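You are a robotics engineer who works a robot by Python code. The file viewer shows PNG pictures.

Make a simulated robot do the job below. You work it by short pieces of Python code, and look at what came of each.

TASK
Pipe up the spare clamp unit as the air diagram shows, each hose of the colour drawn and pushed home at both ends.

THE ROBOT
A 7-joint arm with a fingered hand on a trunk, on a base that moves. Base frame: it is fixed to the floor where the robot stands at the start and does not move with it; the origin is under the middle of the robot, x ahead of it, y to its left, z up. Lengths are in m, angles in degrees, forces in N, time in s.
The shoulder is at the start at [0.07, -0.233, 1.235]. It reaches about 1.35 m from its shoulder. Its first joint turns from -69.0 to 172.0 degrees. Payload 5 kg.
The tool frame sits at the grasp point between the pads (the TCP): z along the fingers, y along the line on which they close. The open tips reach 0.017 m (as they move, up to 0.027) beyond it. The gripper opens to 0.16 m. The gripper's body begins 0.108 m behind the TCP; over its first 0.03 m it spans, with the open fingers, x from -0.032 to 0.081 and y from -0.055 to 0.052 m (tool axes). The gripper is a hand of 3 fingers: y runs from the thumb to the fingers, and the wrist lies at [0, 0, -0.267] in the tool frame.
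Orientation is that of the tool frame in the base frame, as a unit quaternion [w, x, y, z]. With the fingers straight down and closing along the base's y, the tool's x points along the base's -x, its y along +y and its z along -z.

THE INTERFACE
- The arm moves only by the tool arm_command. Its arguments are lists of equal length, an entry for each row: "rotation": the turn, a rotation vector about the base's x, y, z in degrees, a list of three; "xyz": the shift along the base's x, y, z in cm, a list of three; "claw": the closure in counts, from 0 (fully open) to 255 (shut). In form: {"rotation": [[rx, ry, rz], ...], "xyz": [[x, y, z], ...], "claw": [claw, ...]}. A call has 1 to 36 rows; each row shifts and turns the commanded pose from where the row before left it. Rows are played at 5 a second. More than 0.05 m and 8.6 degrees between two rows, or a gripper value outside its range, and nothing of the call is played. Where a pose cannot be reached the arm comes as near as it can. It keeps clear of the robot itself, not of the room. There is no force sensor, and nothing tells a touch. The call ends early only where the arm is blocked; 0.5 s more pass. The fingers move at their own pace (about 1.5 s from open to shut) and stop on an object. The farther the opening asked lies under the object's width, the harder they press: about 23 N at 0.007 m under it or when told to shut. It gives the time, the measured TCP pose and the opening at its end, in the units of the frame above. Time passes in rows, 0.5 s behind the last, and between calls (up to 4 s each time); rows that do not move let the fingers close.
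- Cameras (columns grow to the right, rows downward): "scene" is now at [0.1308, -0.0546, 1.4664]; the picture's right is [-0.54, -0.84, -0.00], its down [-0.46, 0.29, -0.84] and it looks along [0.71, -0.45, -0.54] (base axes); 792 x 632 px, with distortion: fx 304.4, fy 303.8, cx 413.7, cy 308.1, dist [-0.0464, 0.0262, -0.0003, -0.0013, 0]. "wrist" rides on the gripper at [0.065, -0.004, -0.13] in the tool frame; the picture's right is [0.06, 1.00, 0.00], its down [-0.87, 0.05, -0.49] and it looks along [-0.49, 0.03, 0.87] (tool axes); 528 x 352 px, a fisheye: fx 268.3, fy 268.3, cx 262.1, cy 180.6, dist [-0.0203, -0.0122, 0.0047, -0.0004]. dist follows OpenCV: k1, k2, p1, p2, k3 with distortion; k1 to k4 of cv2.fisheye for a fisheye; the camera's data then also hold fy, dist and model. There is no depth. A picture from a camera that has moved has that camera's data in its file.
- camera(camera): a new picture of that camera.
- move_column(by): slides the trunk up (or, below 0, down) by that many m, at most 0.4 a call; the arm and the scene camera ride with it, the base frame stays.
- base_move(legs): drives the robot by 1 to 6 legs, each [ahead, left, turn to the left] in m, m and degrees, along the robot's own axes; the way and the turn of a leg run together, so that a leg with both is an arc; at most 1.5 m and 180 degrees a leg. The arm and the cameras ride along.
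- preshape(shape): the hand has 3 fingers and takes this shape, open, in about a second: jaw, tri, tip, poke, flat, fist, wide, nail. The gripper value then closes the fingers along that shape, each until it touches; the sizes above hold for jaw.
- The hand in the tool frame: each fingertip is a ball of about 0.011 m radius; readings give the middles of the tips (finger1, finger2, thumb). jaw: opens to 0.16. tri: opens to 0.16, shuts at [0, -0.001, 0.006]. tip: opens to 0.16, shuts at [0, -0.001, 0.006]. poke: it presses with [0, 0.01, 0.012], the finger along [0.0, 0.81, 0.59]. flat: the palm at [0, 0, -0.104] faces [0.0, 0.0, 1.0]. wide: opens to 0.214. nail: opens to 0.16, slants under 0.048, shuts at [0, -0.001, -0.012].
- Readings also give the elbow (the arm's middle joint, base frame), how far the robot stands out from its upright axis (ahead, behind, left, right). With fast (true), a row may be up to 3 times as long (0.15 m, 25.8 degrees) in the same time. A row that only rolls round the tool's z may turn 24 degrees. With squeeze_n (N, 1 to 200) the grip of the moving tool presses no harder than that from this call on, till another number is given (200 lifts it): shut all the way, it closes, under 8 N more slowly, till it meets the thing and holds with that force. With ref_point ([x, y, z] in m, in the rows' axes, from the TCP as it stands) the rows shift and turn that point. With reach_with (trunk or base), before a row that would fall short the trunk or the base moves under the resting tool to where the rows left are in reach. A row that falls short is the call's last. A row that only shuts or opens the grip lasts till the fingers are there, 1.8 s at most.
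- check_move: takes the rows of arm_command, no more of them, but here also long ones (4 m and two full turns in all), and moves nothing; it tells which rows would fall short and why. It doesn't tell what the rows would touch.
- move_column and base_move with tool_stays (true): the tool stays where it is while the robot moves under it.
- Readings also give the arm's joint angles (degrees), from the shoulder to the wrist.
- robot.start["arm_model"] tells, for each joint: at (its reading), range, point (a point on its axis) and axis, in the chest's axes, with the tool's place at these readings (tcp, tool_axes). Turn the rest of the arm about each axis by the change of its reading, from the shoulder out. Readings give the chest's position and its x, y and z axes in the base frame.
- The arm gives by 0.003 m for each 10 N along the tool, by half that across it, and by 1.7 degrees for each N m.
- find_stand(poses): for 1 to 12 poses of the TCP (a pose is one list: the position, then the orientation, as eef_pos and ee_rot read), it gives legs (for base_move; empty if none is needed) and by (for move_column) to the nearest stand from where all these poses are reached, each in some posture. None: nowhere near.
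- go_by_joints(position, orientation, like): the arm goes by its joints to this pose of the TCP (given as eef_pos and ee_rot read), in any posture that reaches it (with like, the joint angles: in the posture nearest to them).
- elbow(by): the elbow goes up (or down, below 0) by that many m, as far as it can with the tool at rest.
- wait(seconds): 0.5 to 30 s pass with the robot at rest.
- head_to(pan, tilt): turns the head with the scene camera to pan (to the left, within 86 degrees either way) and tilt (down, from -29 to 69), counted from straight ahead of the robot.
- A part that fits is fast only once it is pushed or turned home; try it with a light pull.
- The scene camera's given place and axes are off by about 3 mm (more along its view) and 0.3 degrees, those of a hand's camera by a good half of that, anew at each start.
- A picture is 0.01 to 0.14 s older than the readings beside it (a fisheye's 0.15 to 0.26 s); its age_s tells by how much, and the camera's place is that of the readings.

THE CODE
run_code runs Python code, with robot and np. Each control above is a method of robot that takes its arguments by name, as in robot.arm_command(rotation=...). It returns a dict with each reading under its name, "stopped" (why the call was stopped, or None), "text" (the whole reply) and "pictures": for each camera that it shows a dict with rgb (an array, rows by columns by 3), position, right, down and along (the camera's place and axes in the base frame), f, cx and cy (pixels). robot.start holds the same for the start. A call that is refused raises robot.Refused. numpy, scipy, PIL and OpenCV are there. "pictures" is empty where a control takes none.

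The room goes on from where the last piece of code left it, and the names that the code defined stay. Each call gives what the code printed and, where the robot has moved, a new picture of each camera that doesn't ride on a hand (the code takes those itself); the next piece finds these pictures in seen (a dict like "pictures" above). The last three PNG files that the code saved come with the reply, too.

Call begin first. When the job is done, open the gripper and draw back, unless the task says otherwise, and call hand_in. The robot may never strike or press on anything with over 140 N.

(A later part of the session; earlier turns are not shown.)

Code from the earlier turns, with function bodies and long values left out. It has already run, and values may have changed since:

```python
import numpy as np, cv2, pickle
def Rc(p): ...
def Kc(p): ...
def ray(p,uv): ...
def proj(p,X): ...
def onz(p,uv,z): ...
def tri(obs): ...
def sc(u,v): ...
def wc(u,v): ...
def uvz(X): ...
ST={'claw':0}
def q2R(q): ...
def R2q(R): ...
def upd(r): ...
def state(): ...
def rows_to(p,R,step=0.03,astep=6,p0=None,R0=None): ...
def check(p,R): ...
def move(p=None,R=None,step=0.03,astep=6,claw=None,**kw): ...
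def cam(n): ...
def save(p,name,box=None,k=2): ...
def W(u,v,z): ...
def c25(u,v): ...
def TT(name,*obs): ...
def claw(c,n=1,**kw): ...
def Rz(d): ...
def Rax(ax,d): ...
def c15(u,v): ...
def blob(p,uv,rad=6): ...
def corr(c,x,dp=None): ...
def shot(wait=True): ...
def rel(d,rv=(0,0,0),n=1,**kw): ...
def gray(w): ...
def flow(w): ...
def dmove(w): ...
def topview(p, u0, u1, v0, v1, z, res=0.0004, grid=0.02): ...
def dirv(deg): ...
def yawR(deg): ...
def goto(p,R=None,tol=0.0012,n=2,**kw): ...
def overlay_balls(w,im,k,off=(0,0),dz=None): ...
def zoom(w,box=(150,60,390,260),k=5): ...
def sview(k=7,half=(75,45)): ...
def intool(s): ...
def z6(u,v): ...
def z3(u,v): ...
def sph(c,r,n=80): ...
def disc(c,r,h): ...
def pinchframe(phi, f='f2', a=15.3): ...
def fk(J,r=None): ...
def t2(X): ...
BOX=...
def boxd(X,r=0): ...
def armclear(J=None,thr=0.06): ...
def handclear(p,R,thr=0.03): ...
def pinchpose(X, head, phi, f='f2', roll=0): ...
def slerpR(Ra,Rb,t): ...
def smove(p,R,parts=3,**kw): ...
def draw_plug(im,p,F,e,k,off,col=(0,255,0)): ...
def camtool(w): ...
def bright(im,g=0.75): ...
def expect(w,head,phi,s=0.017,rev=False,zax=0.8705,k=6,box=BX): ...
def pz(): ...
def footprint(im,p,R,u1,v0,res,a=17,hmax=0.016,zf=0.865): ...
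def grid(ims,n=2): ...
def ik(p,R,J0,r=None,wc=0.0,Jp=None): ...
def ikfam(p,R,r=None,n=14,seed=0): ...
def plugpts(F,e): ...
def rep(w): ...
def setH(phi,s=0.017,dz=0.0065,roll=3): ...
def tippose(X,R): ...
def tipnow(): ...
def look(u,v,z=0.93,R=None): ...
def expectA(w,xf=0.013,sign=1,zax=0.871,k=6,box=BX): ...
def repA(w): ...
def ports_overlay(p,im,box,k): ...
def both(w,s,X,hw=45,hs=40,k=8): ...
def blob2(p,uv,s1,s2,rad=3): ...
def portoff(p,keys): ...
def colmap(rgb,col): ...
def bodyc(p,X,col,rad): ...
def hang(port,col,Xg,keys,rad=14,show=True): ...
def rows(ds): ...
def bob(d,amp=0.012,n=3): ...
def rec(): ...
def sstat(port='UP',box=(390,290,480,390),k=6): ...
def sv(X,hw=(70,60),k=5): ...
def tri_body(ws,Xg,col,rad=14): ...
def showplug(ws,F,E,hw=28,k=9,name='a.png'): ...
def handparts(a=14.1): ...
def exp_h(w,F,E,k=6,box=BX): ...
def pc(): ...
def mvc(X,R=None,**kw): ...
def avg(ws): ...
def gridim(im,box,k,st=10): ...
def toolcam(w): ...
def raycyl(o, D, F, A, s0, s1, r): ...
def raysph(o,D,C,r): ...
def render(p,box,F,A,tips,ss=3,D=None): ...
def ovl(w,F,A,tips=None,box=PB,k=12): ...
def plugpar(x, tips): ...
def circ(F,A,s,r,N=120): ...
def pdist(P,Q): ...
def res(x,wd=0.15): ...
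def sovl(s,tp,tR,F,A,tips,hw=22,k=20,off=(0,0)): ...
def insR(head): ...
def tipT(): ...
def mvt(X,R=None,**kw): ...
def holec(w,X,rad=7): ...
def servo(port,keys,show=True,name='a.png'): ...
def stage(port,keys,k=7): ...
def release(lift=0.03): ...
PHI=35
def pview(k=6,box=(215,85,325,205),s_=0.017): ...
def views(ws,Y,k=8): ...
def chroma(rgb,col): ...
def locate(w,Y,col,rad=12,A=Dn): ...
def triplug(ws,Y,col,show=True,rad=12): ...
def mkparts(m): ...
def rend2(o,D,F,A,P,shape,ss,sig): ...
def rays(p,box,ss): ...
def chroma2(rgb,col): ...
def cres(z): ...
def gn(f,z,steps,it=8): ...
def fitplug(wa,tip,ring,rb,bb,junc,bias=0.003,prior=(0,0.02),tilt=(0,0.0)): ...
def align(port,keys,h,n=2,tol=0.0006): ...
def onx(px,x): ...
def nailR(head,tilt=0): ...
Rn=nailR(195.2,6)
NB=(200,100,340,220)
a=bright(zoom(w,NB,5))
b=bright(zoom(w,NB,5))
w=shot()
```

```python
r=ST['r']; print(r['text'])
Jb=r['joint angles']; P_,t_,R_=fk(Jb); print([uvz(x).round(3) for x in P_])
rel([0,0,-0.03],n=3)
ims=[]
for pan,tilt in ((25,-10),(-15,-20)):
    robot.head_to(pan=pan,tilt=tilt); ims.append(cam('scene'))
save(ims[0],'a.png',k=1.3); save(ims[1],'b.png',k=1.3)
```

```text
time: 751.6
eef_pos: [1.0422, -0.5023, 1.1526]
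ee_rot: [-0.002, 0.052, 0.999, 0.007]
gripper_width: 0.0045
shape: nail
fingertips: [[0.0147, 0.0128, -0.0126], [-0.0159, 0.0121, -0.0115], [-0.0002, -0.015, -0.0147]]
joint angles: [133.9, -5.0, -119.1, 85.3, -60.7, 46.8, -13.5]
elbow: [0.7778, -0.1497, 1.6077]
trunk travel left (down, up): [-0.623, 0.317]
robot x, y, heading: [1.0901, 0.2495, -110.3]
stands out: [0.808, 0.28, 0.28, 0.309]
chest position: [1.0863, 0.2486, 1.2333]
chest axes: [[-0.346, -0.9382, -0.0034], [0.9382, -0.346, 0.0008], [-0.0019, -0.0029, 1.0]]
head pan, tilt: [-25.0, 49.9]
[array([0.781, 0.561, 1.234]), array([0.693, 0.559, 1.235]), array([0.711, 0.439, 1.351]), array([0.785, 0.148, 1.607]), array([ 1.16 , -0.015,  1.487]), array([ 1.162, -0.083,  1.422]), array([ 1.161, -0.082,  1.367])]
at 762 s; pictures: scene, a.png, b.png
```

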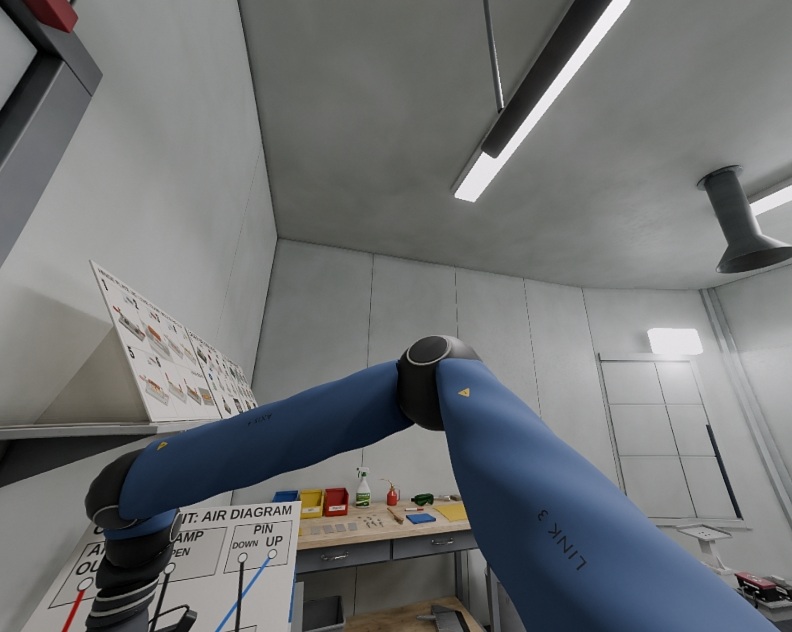

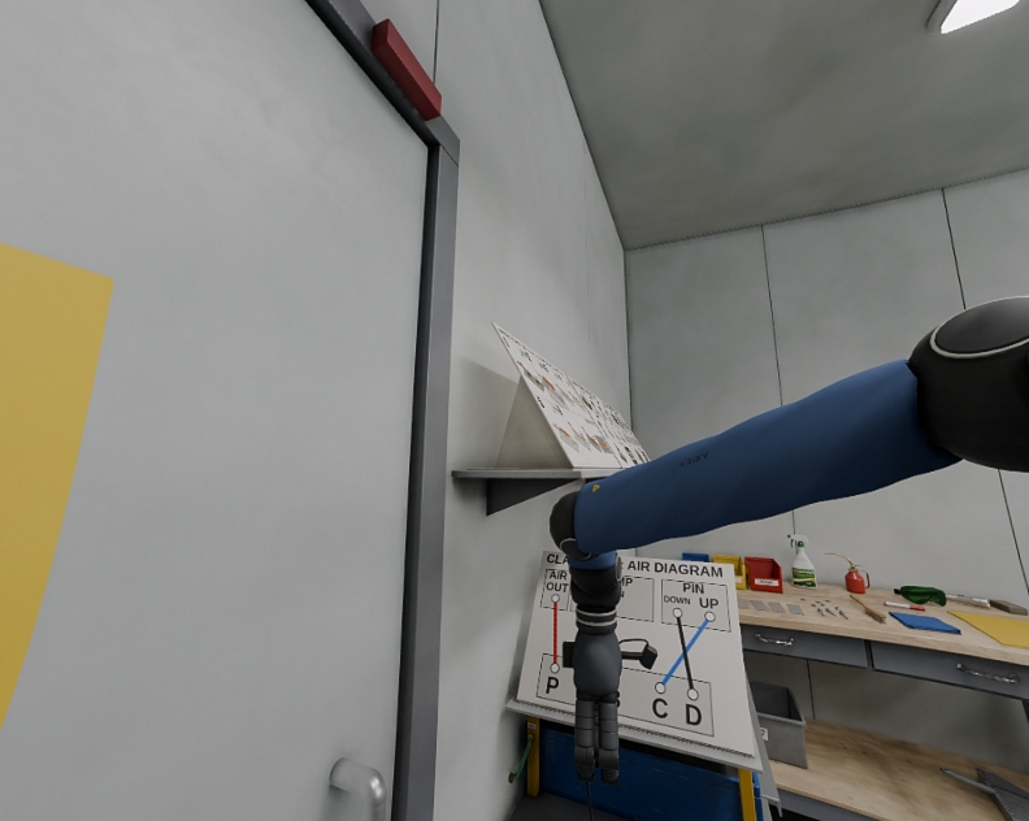

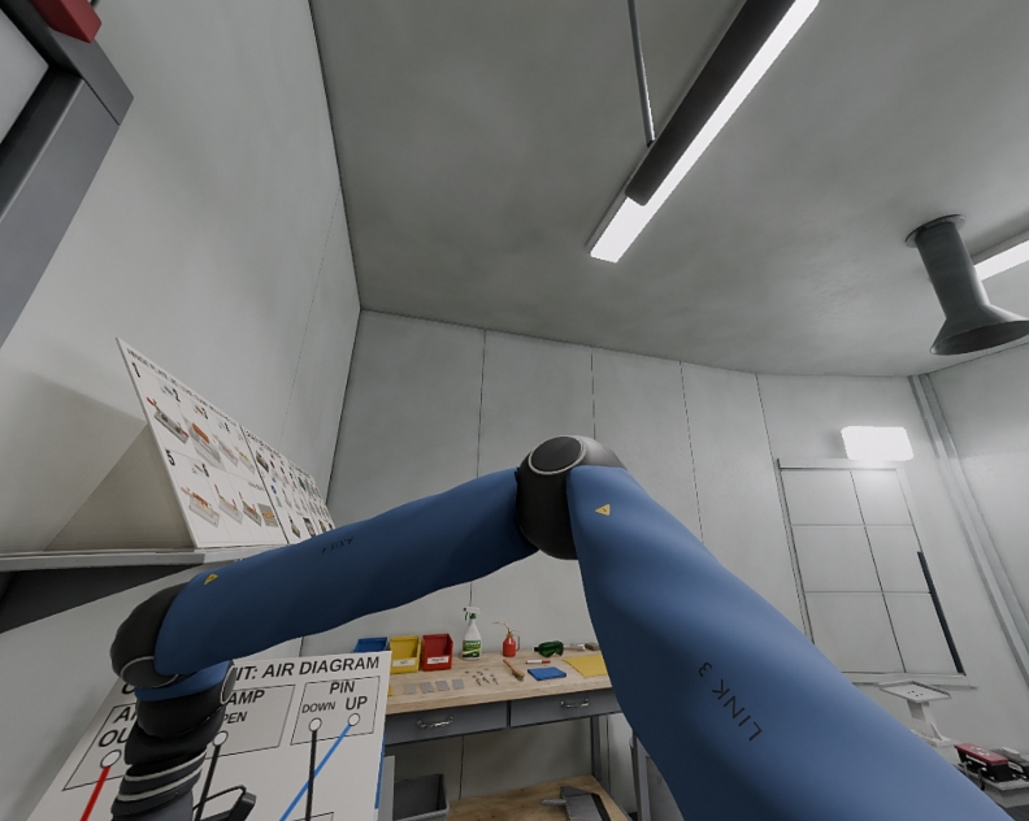

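```python
sa,sb=ims
def ont2(p,px,ax,val):
    d=ray(p,px); o=t2(p['position']); dd=t2(d); return o+dd*(val-o[ax])/dd[ax]
print(t2(sa['position']))
A=ont2(sa,(452/1.3,472/1.3),0,1.37); print('shelf wall corner',A)
print('bracket',ont2(sa,(487/1.3,515/1.3),0,1.37),ont2(sa,(487/1.3,480/1.3),0,1.37))
print('front corner',ont2(sb,(205/1.3,556/1.3),1,A[1]))
print(t2(P_[4]),t2(P_[3]),t2(P_[5]))
save(zoom(sa,(330,330,530,430),6),'a.png',k=1); save(zoom(sb,(0,380,280,500),4),'b.png',k=1)
robot.head_to(pan=-25,tilt=50)
```

```text
[0.9935 0.4258 1.533 ]
shelf wall corner [ 1.37   -0.133   1.5282]
bracket [ 1.37   -0.2533  1.447 ] [ 1.37   -0.251   1.5123]
front corner [ 1.148  -0.133   1.5291]
[ 1.1554 -0.1036  1.4869] [0.7941 0.0869 1.6073] [ 1.152  -0.1716  1.4216]
at 764 s; pictures: scene, a.png, b.png
```

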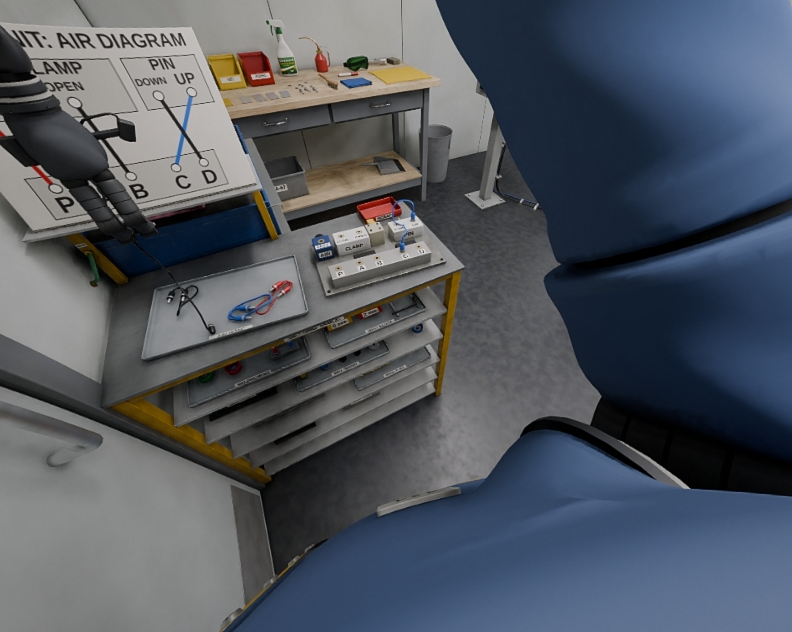

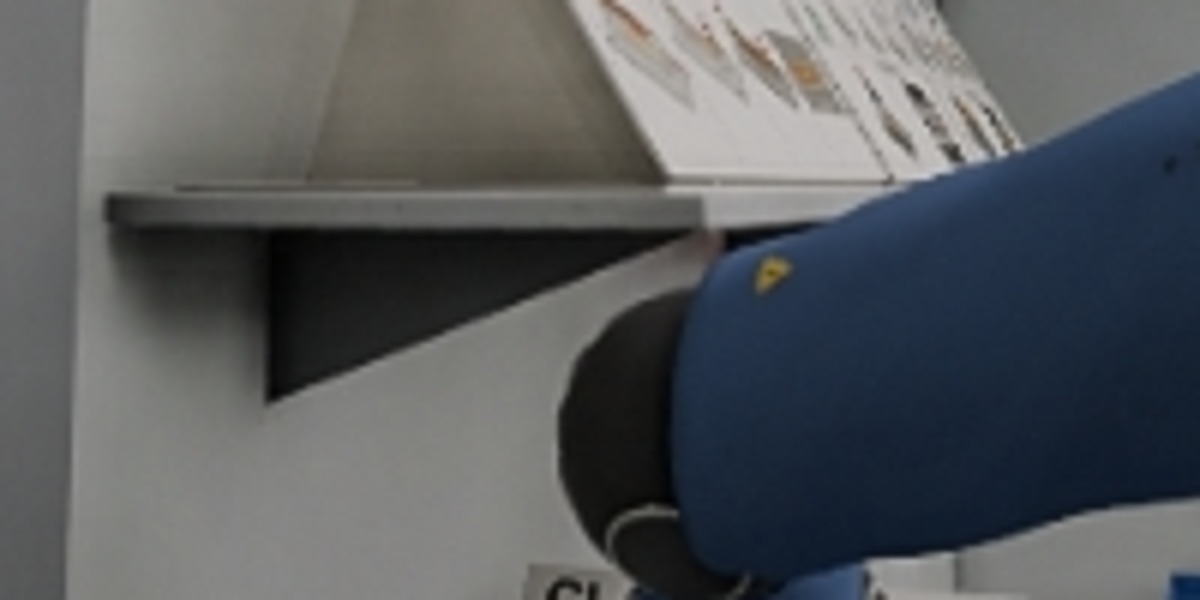

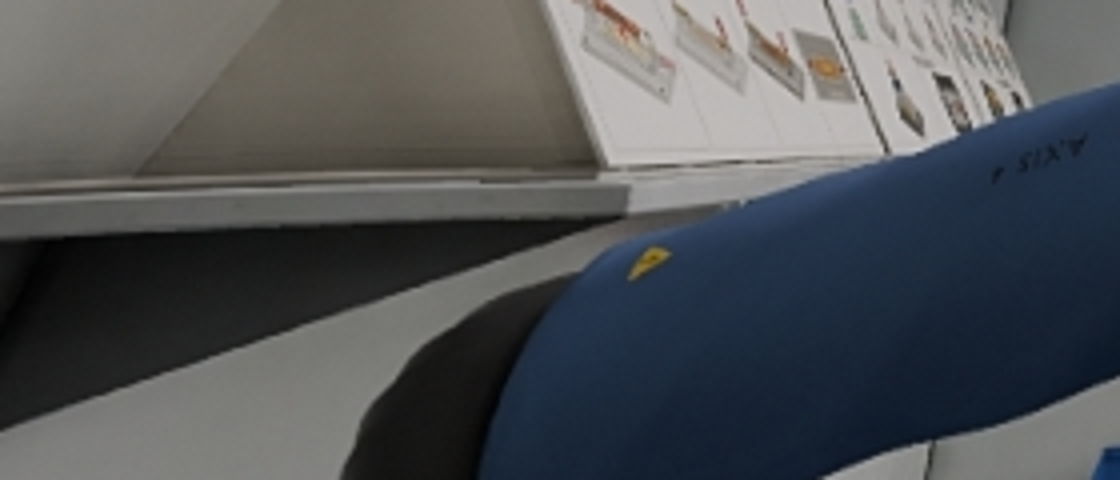

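```python
BOX['wshelf']=(t2,[1.11,-1.2,1.515],[1.4,-0.11,1.85]); BOX['bracket']=(t2,[1.13,-0.27,1.44],[1.4,-0.23,1.53])
print('at bump',armclear(Jb)); state(); print('now',armclear())
def pred(p,R,N=4):
    J=np.array(ST['r']['joint angles']); out={}
    for i in range(1,N+1):
        t=i/N; pp=ST['p']+(p-ST['p'])*t; RR=slerpR(ST['R'],R,t); J,er=ik(pp,RR,J)
        for k,v in armclear(J,0.05).items(): out[k]=min(out.get(k,9),v)
        for k,v in handclear(pp,RR,0.02).items(): out['h_'+k]=min(out.get('h_'+k,9),v[0])
    return out,J.round(0)
def safe(p,R=None,lim=0.015,**kw):
    R=ST['R'] if R is None else R
    o,J=pred(p,R)
    if o: print('pred',o,J)
    if any(v<lim for k,v in o.items() if not k.startswith('h_')) or any(v<0.004 for k,v in o.items() if k.startswith('h_')): raise RuntimeError('too close')
    r=move(p,R,**kw); ac=armclear(thr=0.04)
    if ac: print('  arm near',ac)
    if r.get('stopped'): raise RuntimeError('stopped')
    return r
Rh=ST['R'].copy()
for X in (W(1.13,-0.02,1.12),W(1.11,0.0,1.17),W(1.06,0.0,1.24)): print(pred(X,Rh))
```

```text
at bump {'wshelf': -0.029, 'bracket': 0.004}
now {'wshelf': -0.012, 'bracket': 0.021}
({'wshelf': -0.007, 'bracket': 0.031}, array([ 133.,    0., -115.,   98.,  -60.,   40.,   -6.]))
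({'wshelf': -0.009, 'bracket': 0.029}, array([ 137.,    3., -113.,  100.,  -61.,   43.,   -6.]))
({'wshelf': -0.023, 'bracket': 0.023, 'h_wshelf': 0.003}, array([ 142.,    7., -114.,  100.,  -64.,   49.,  -11.]))
at 764 s; pictures: scene
```

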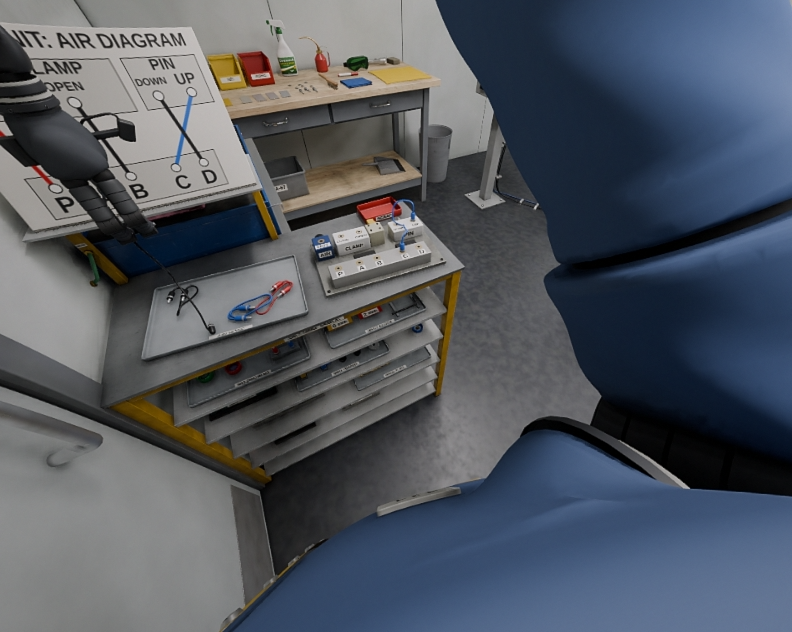

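```python
move(W(1.14,-0.005,1.11),step=0.015); print(armclear())
safe(W(1.11,0.015,1.17),step=0.012)
safe(W(1.06,0.01,1.24),step=0.012)
w=shot(); save(w,'a.png',k=2)
```

```text
at [ 1.0575 -0.4221  1.1104] err mm [-1.3  0.4  0.4] deg 0.1 w 0.0044 J [132.5, -0.6, -113.4, 99.0, -59.6, 39.0, -3.2]
{'wshelf': 0.041}
pred {'wshelf': 0.024} [ 137.    3. -112.  102.  -61.   43.   -5.]
at [ 1.0386 -0.3937  1.1696] err mm [ 0.3 -0.8 -0.4] deg 0.1 w 0.0044 J [137.2, 2.9, -111.8, 101.6, -61.2, 43.0, -3.9]
  arm near {'wshelf': 0.027}
pred {'wshelf': 0.003, 'h_wshelf': 0.007} [ 143.    8. -113.  101.  -64.   49.  -10.]
Traceback (most recent call last):
  File "code137", line 3, in <module>
    safe(W(1.06,0.01,1.24),step=0.012)
    ~~~~^^^^^^^^^^^^^^^^^^^^^^^^^^^^^^
  File "code136", line 14, in safe
    if any(v<lim for k,v in o.items() if not k.startswith('h_')) or any(v<0.004 for k,v in o.items() if k.startswith('h_')): raise RuntimeError('too close')
                                                                                                                             ^^^^^^^^^^^^^^^^^^^^^^^^^^^^^^^
RuntimeError: too close
at 769 s; pictures: scene
```

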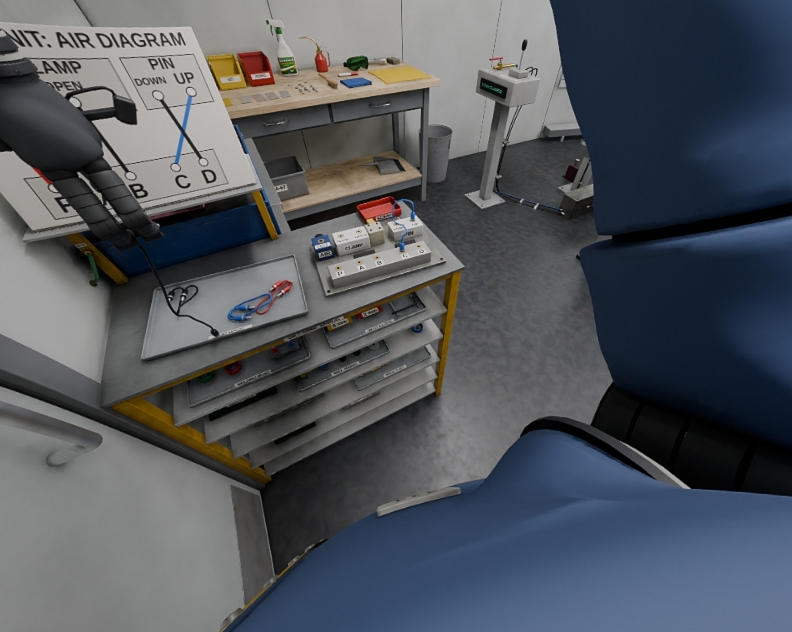

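```python
safe(W(1.09,0.045,1.21),step=0.012)
safe(W(0.98,0.03,1.24),step=0.015)
safe(W(0.88,-0.03,1.24),yawR(60),step=0.015,astep=5)
safe(W(0.80,-0.09,1.24),yawR(4.4),step=0.015,astep=5)
robot.wait(seconds=1.0); w=shot(); s=cam('scene'); save(w,'a.png',k=2)
```

```text
pred {'wshelf': 0.023} [ 140.    6. -110.  105.  -62.   46.   -4.]
at [ 1.0287 -0.3567  1.2111] err mm [-1.9  0.9  1.1] deg 0.2 w 0.0044 J [140.4, 5.9, -109.1, 104.9, -63.0, 45.5, -3.0]
  arm near {'wshelf': 0.029}
pred {'wshelf': 0.032} [ 144.   16. -114.  109.  -65.   47.  -11.]
at [ 0.9231 -0.3314  1.2398] err mm [ 0.3 -0.1 -0.2] deg 0.2 w 0.0041 J [144.4, 14.9, -113.4, 109.5, -64.8, 47.4, -10.4]
at [ 0.81   -0.3502  1.2392] err mm [ 2.2  0.2 -0.8] deg 0.3 w 0.0042 J [142.3, 22.4, -116.5, 107.5, -72.3, 44.0, 21.5]
at [ 0.712  -0.3758  1.2408] err mm [0.7 1.1 0.8] deg 0.1 w 0.0042 J [143.4, 25.1, -124.5, 101.8, -73.7, 44.1, 65.0]
at 785 s; pictures: scene, a.png
```

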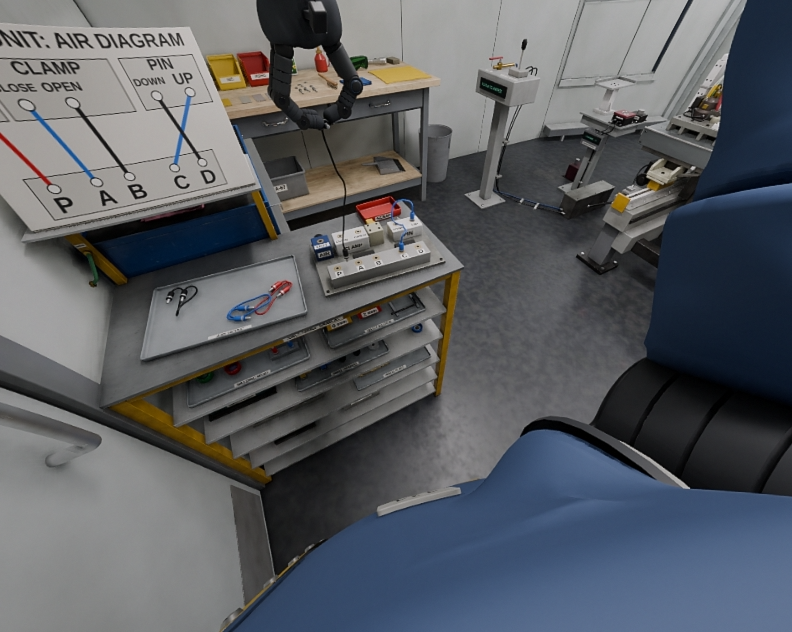

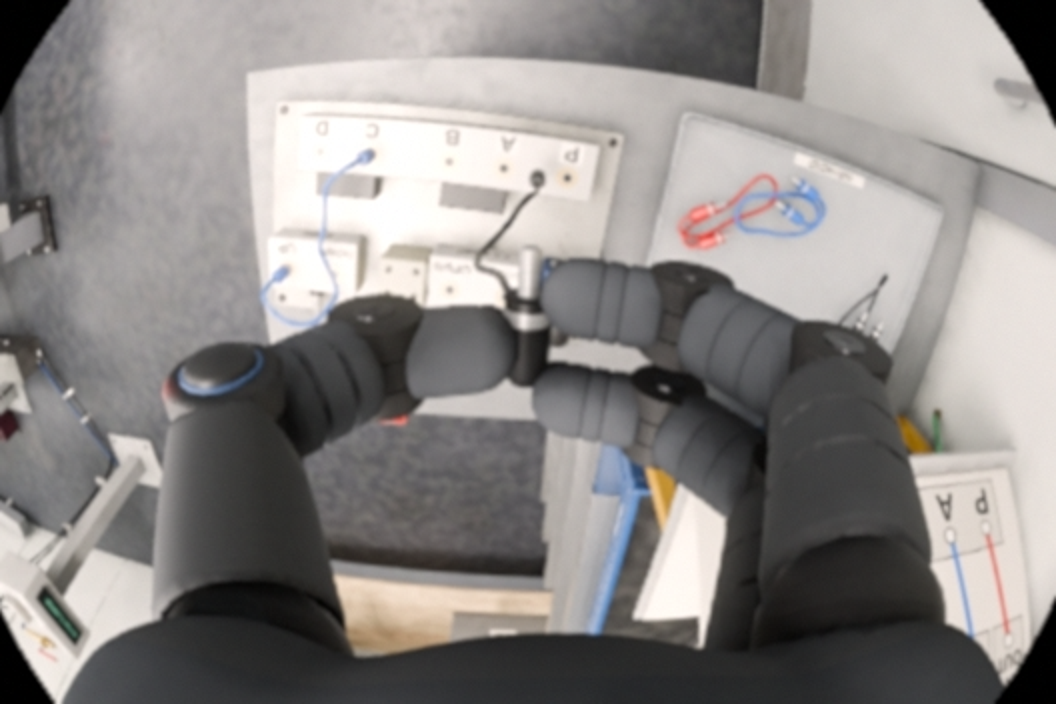

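```python
Yd,r_=tri([(w,(269,89)),(s,(346,252))]); print(uvz(Yd),r_, uvz(Yd-ST['p']))
q=proj(s,Yd).astype(int); save(bright(zoom(s,(q[0]-60,q[1]-140,q[0]+80,q[1]+40),6)),'a.png',k=1)
save(topview(w,0.54,0.92,-0.28,0.0,0.872,res=0.0004),'b.png',k=1)
```

```text
[ 0.8081 -0.0937  0.9565] [array([-1.9, -0.7]), array([-1.3,  0.1])] [ 0.0076 -0.0048 -0.2842]
at 785 s; pictures: a.png, b.png
```

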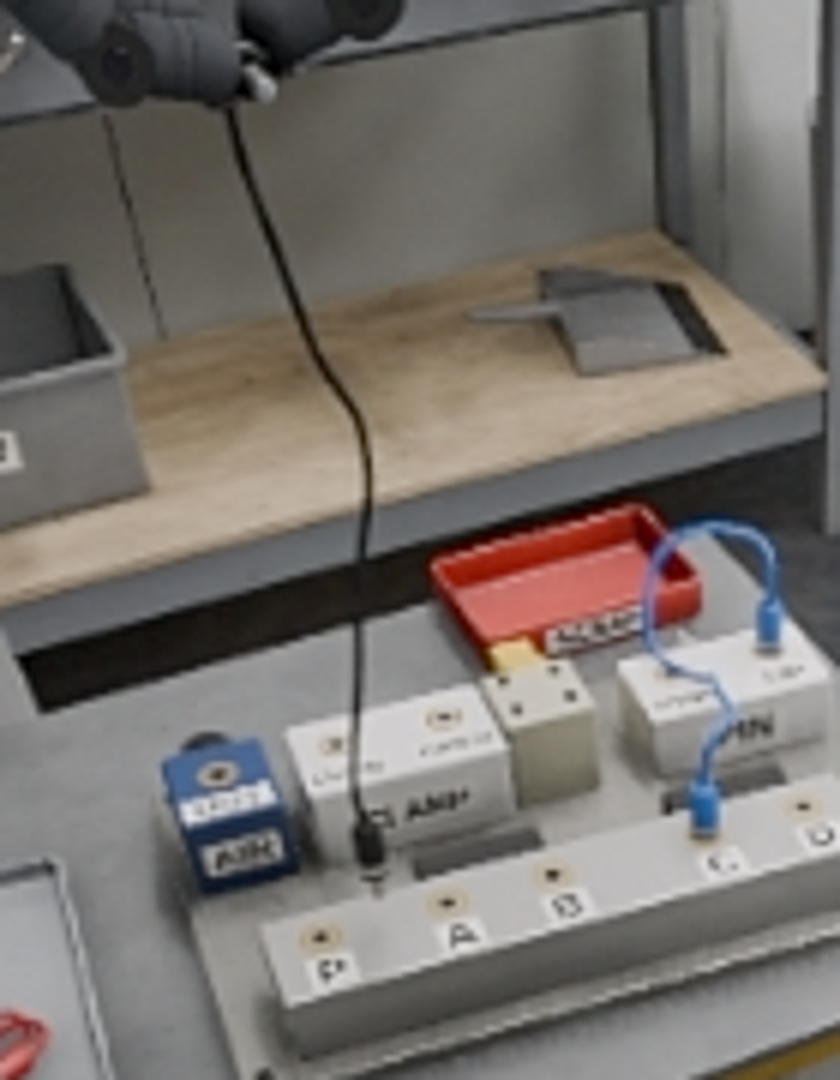

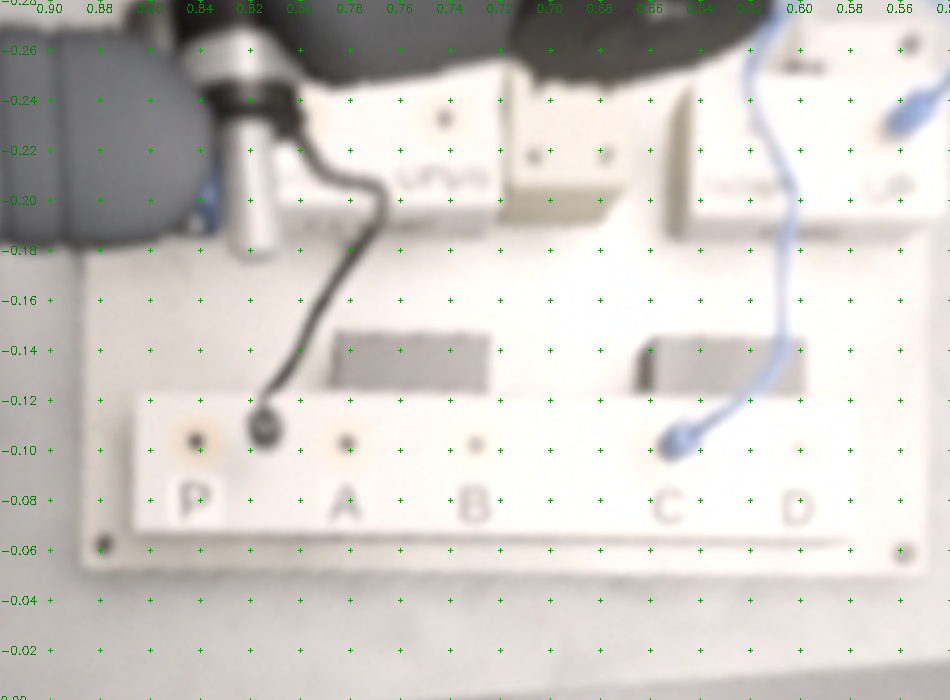

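```python
Rh=yawR(4.4)
safe(W(0.797,-0.161,1.235),Rh,step=0.008); robot.wait(seconds=1.0)
w=shot(); s=cam('scene'); Yd=tri_body([w,s],ST['p']+W(0.007,-0.005,-0.284),'black',rad=6)
safe(W(0.797,-0.161,1.185),Rh,step=0.01)
safe(W(0.765,-0.16,1.13),Rh,step=0.01)
w=shot(); s=cam('scene')
q=proj(s,W(0.78,-0.16,0.88)).astype(int); save(bright(zoom(s,(q[0]-60,q[1]-100,q[0]+80,q[1]+40),6)),'a.png',k=1)
save(topview(w,0.64,0.90,-0.24,-0.04,0.876,res=0.0003),'b.png',k=1)
```

```text
at [ 0.6823 -0.443   1.235 ] err mm [-0.2 -1.1  0. ] deg 0.3 w 0.0042 J [140.1, 20.7, -128.3, 91.0, -73.9, 45.3, 57.5]
body [ 0.7988 -0.1593  0.9508] [array([-0.9, -0.3]), array([-0.6,  0.1])]
at [ 0.6827 -0.4404  1.1848] err mm [ 0.2  1.5 -0.2] deg 0.1 w 0.0037 J [137.1, 22.4, -127.5, 94.6, -71.1, 40.9, 61.4]
at [ 0.6522 -0.4302  1.1303] err mm [-0.9 -1.   0.3] deg 0.2 w 0.0037 J [134.9, 25.5, -129.6, 97.9, -68.0, 36.6, 62.2]
at 795 s; pictures: scene, a.png, b.png
```

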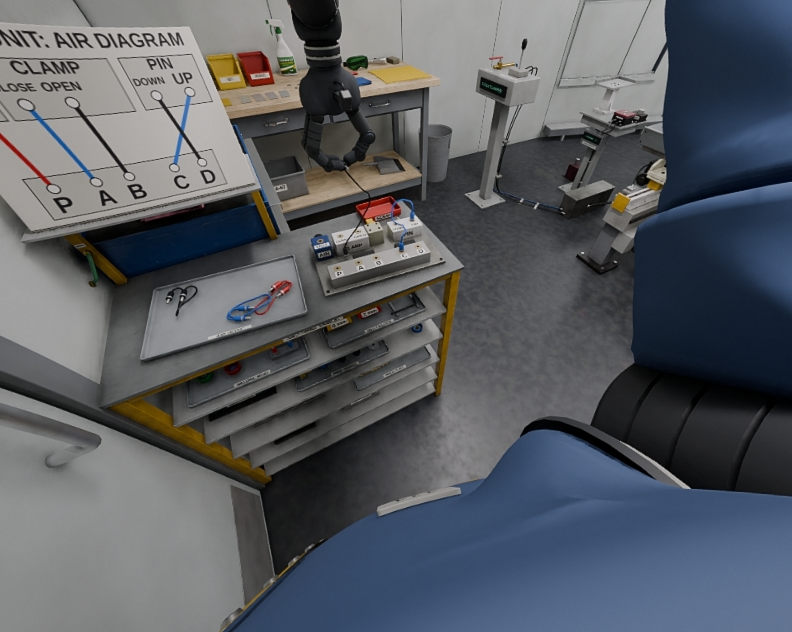

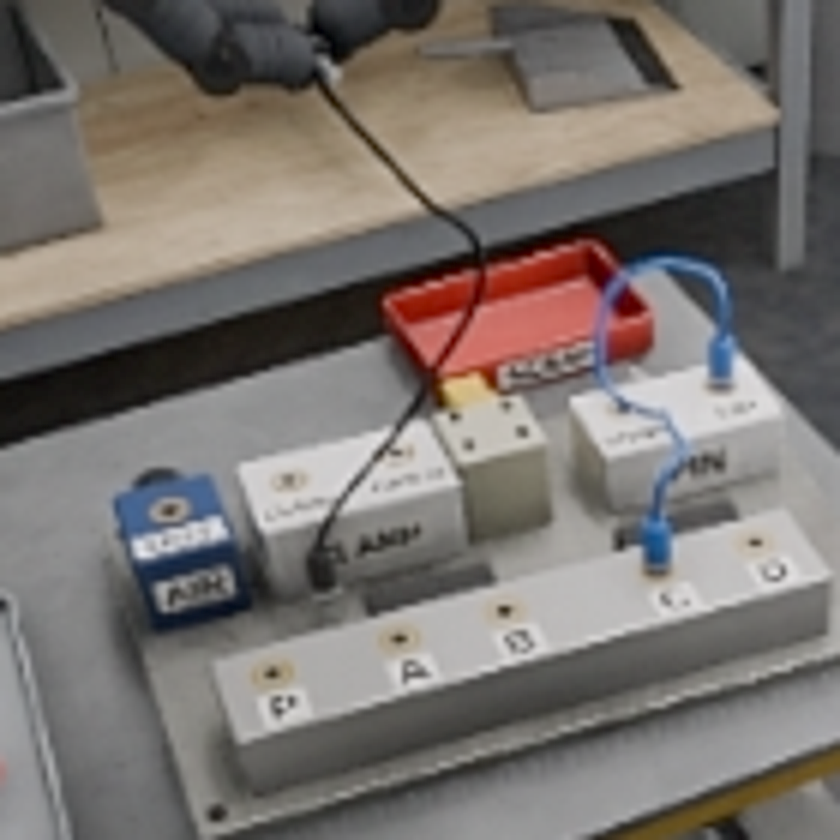

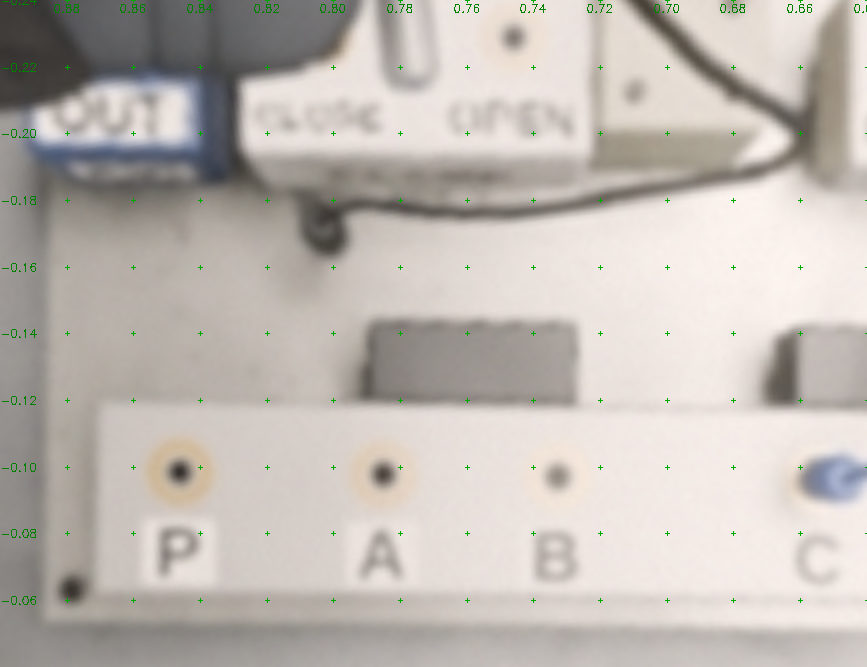

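```python
for X in (W(0.77,-0.06,1.09),W(0.765,0.02,1.0),W(0.76,0.045,0.92)):
    safe(X,Rh,step=0.012)
print(pred(W(0.755,0.05,0.81),Rh))
w=shot(); s=cam('scene')
q=proj(s,W(0.78,-0.08,0.88)).astype(int); save(bright(zoom(s,(q[0]-70,q[1]-60,q[0]+70,q[1]+70),6)),'a.png',k=1); save(w,'b.png',k=2)
```

```text
at [ 0.6962 -0.3384  1.0902] err mm [ 1.8 -0.4  0.2] deg 0.4 w 0.0037 J [135.7, 31.5, -126.3, 114.5, -65.4, 30.2, 74.2]
at [ 0.7196 -0.2599  1.0001] err mm [0.5 1.9 0.1] deg 0.2 w 0.0037 J [131.9, 34.8, -126.9, 127.2, -61.9, 20.3, 83.3]
at [ 0.7221 -0.2369  0.9194] err mm [-1.5 -0.2 -0.6] deg 0.2 w 0.0037 J [123.0, 36.3, -125.8, 130.1, -62.5, 10.7, 85.1]
({}, array([ 113.,   35., -130.,  128.,  -58.,   -0.,   82.]))
at 804 s; pictures: scene, a.png, b.png
```

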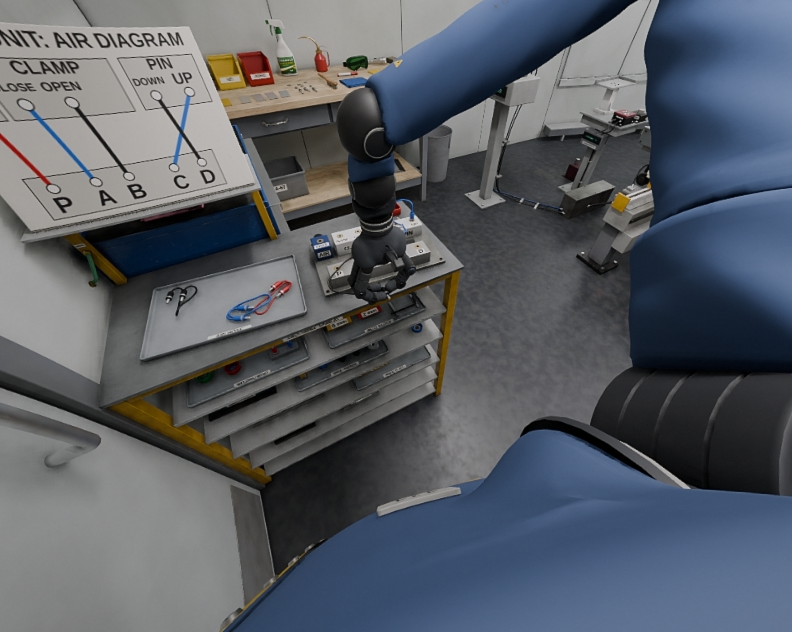

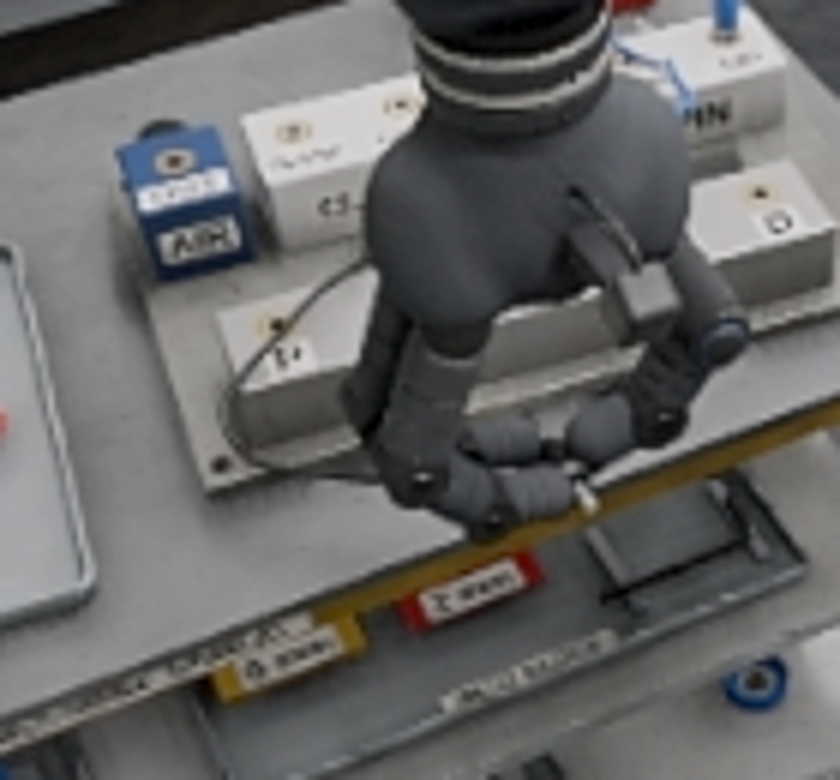

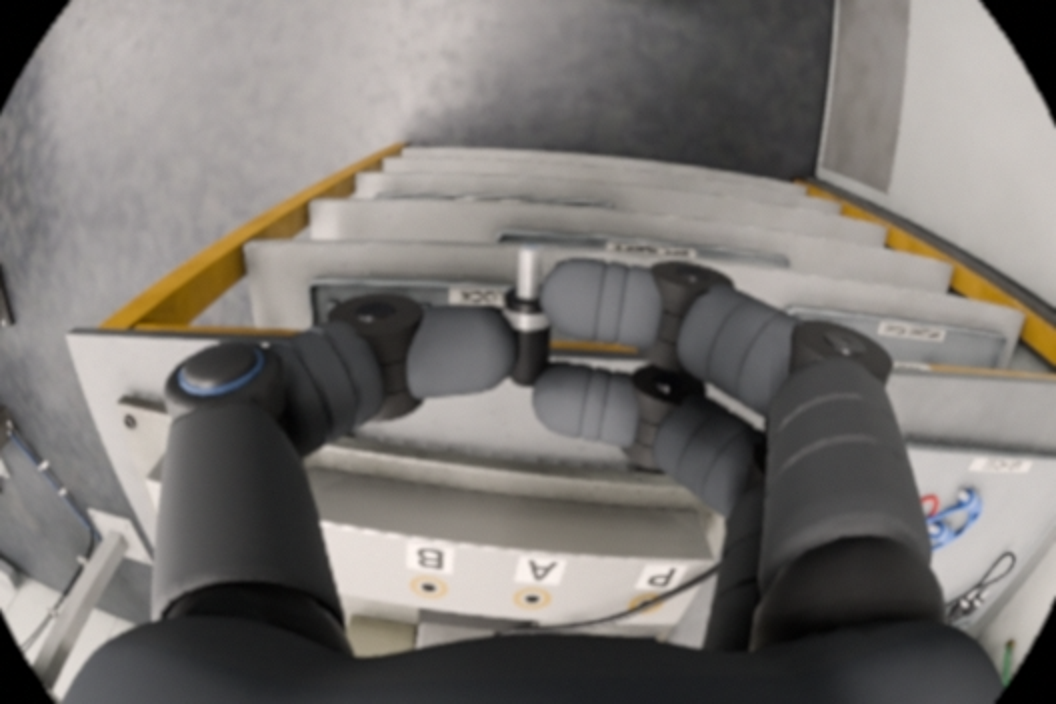

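```python
safe(W(0.73,0.048,0.87),Rh,step=0.01)
safe(W(0.725,0.047,0.815),Rh,step=0.01)
w=shot(); s=cam('scene')
q=proj(s,W(0.78,-0.08,0.88)).astype(int); save(bright(zoom(s,(q[0]-70,q[1]-60,q[0]+70,q[1]+80),6)),'a.png',k=1); save(w,'b.png',k=2)
```

```text
at [ 0.6977 -0.2239  0.8692] err mm [ 0.9 -1.  -0.8] deg 0.5 w 0.0036 J [117.0, 40.2, -125.7, 130.3, -63.8, 4.0, 81.6]
at [ 0.6899 -0.2214  0.8155] err mm [-1.9  0.6  0.5] deg 0.2 w 0.0036 J [109.9, 41.2, -124.4, 128.4, -64.8, -1.0, 79.4]
at 809 s; pictures: scene, a.png, b.png
```

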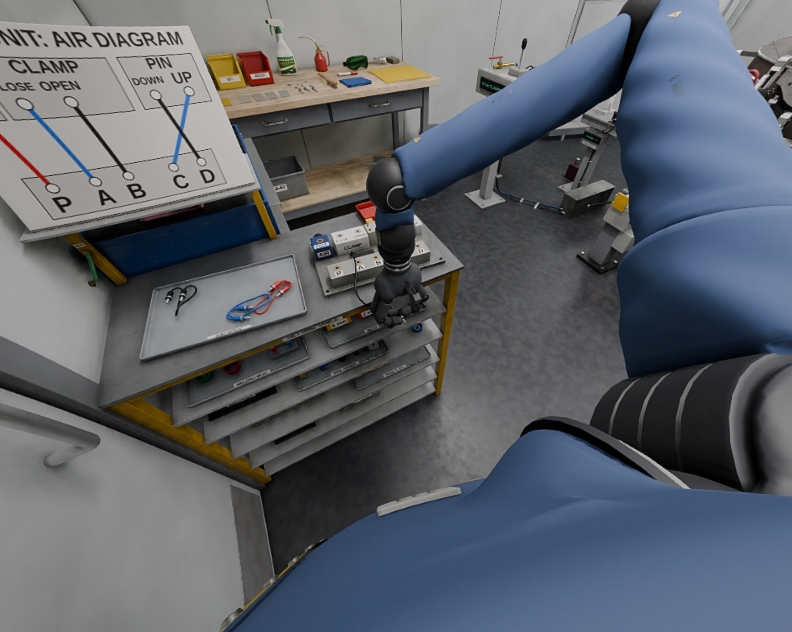

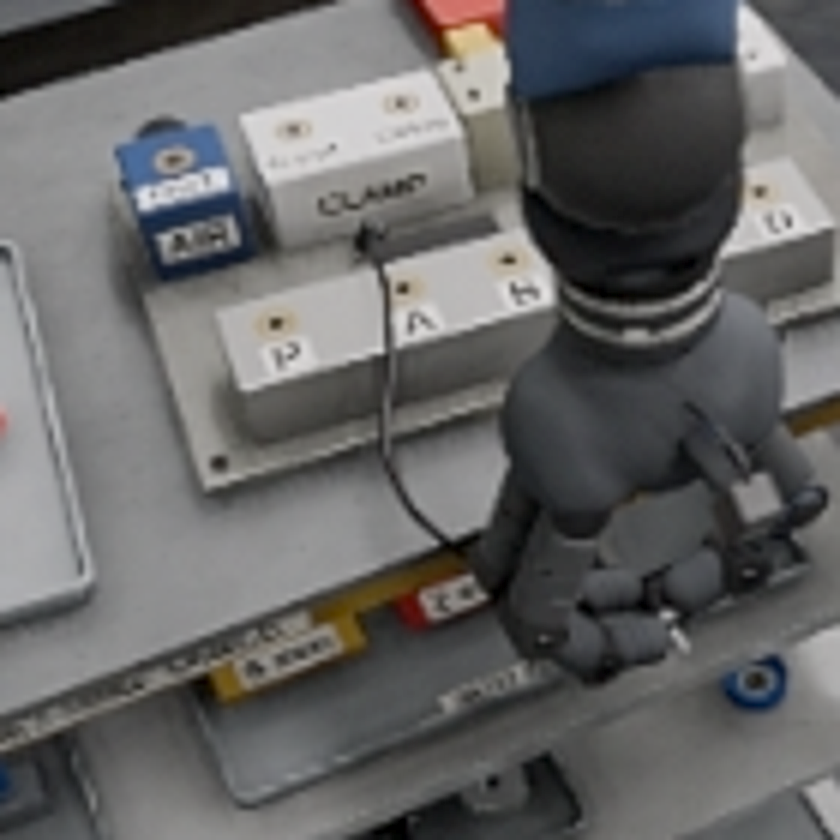

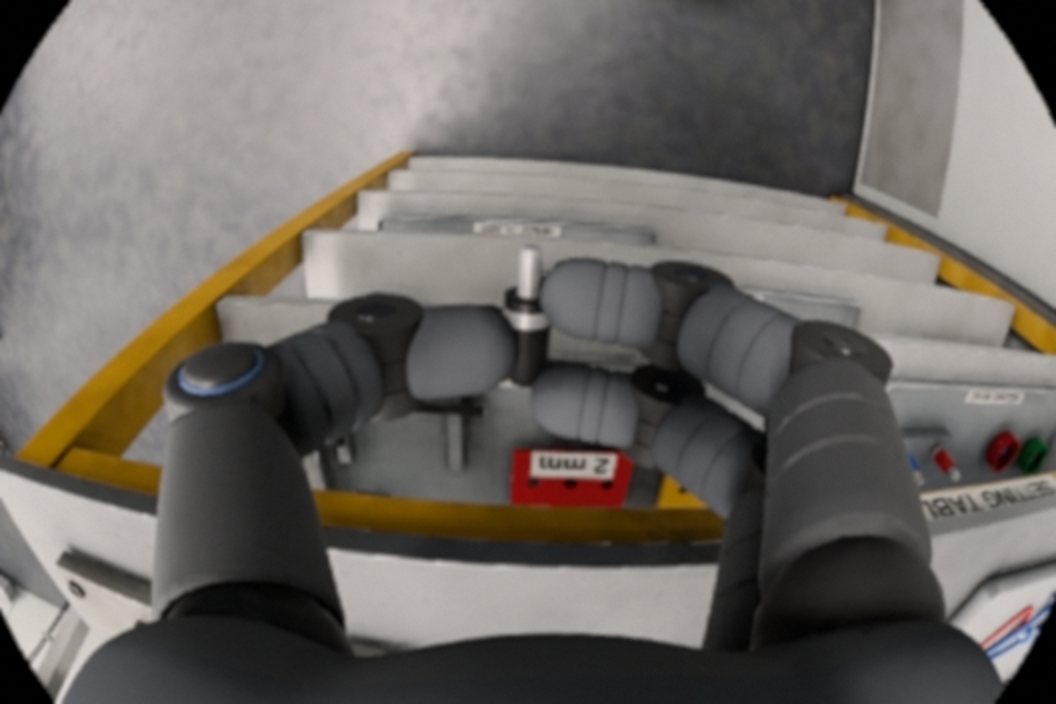

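```python
safe(W(0.755,0.047,0.775),Rh,step=0.008)
s=cam('scene'); q=proj(s,W(0.78,-0.08,0.86)).astype(int); bx=(q[0]-60,q[1]-50,q[0]+60,q[1]+90); a=bright(zoom(s,bx,6))
save(a,'a.png',k=1); w=shot(); save(w,'b.png',k=2)
```

```text
pred {'h_table': 0.018} [ 105.   38. -125.  126.  -62.   -4.   80.]
at [ 0.7199 -0.2341  0.776 ] err mm [ 0.2 -1.1  1. ] deg 0.2 w 0.0034 J [105.4, 37.2, -123.9, 126.4, -63.4, -4.3, 81.5]
at 811 s; pictures: scene, a.png, b.png
```

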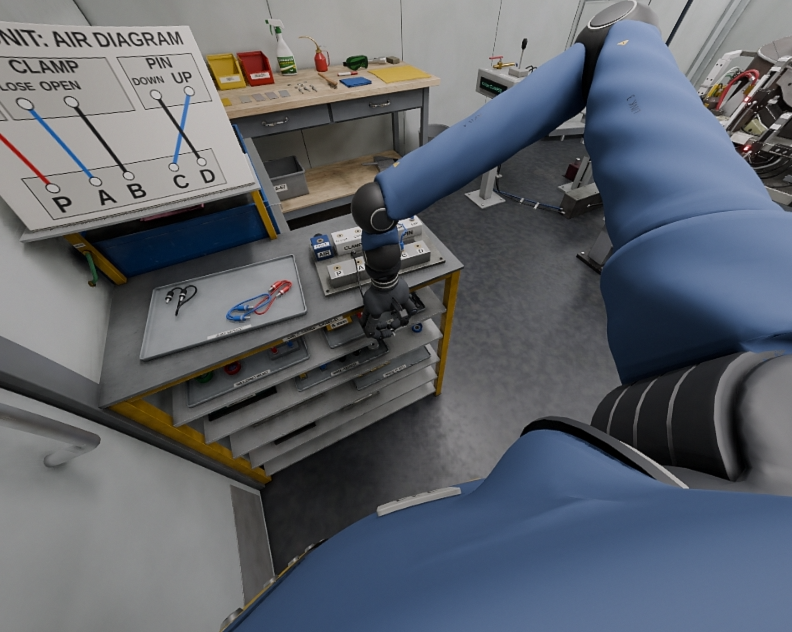

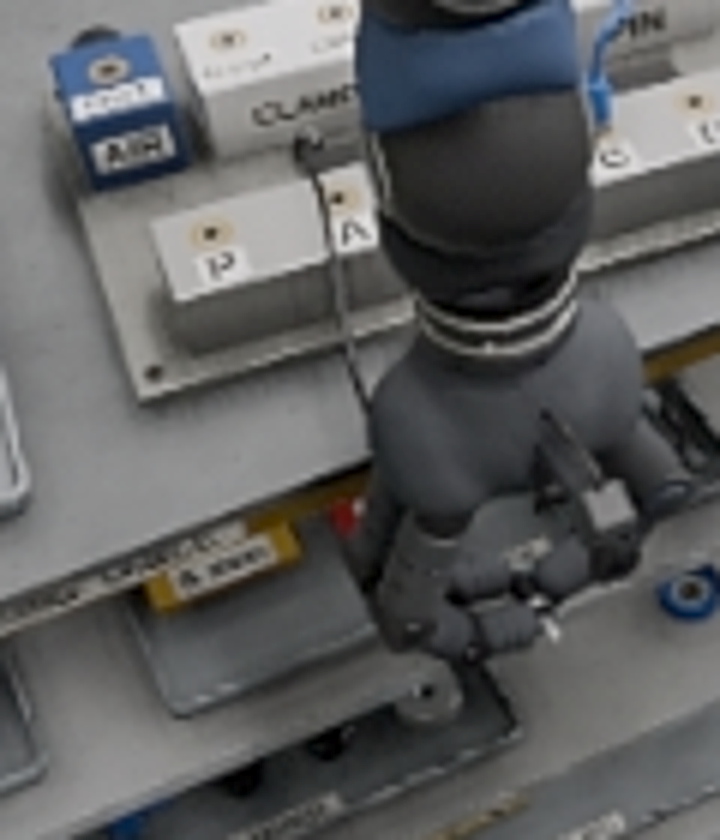

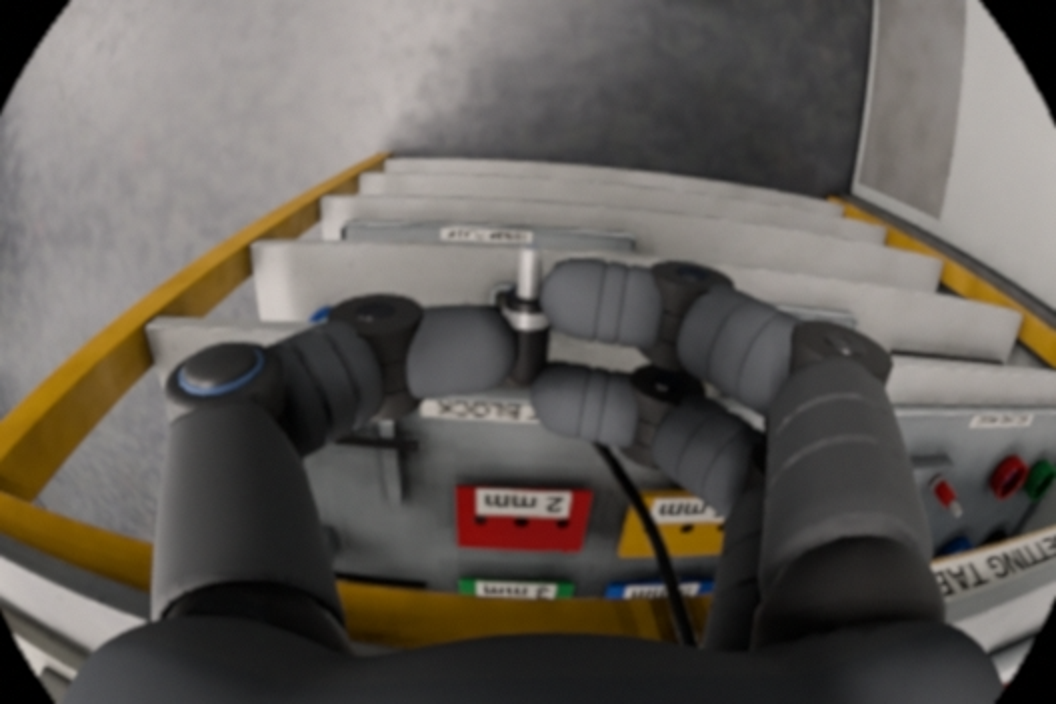

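```python
claw(205); robot.wait(seconds=1.0)
w=shot(); save(w,'b.png',k=2)
safe(W(0.735,0.075,0.83),Rh,step=0.015)
upd(robot.preshape(shape='tip')); claw(188,squeeze_n=4)
p_,R_=pinchpose(W(0.72,0.06,0.79),-45,PHI,'f1'); print(check(p_,R_)); safe(p_,R_,step=0.015,astep=5)
w=shot(); s=cam('scene'); save(w,'a.png',k=2)
```

```text
claw 205 w 0.0299 [[0.0145, 0.0262, -0.0122], [-0.0152, 0.0261, -0.0119], [0.0002, -0.0279, -0.013]]
at [ 0.7135 -0.1994  0.83  ] err mm [2.2 0.2 0. ] deg 0.5 w 0.0299 J [110.2, 41.1, -122.5, 132.2, -66.0, -0.9, 83.4]
claw 188 w 0.0412 [[0.0158, 0.0311, 0.0073], [-0.0151, 0.0306, 0.0062], [0.0009, -0.0323, 0.0043]]
every row is in reach
fingertips at the last pose, as now bent (base frame): [[0.723, -0.202, 0.794], [0.718, -0.227, 0.81], [0.659, -0.214, 0.785]]
at [ 0.6892 -0.2118  0.7975] err mm [-1.1 -0.1 -0.9] deg 0.1 w 0.041 J [99.0, 68.6, -124.6, 138.4, -32.9, -25.4, 36.0]
at 823 s; pictures: scene, b.png, a.png
```

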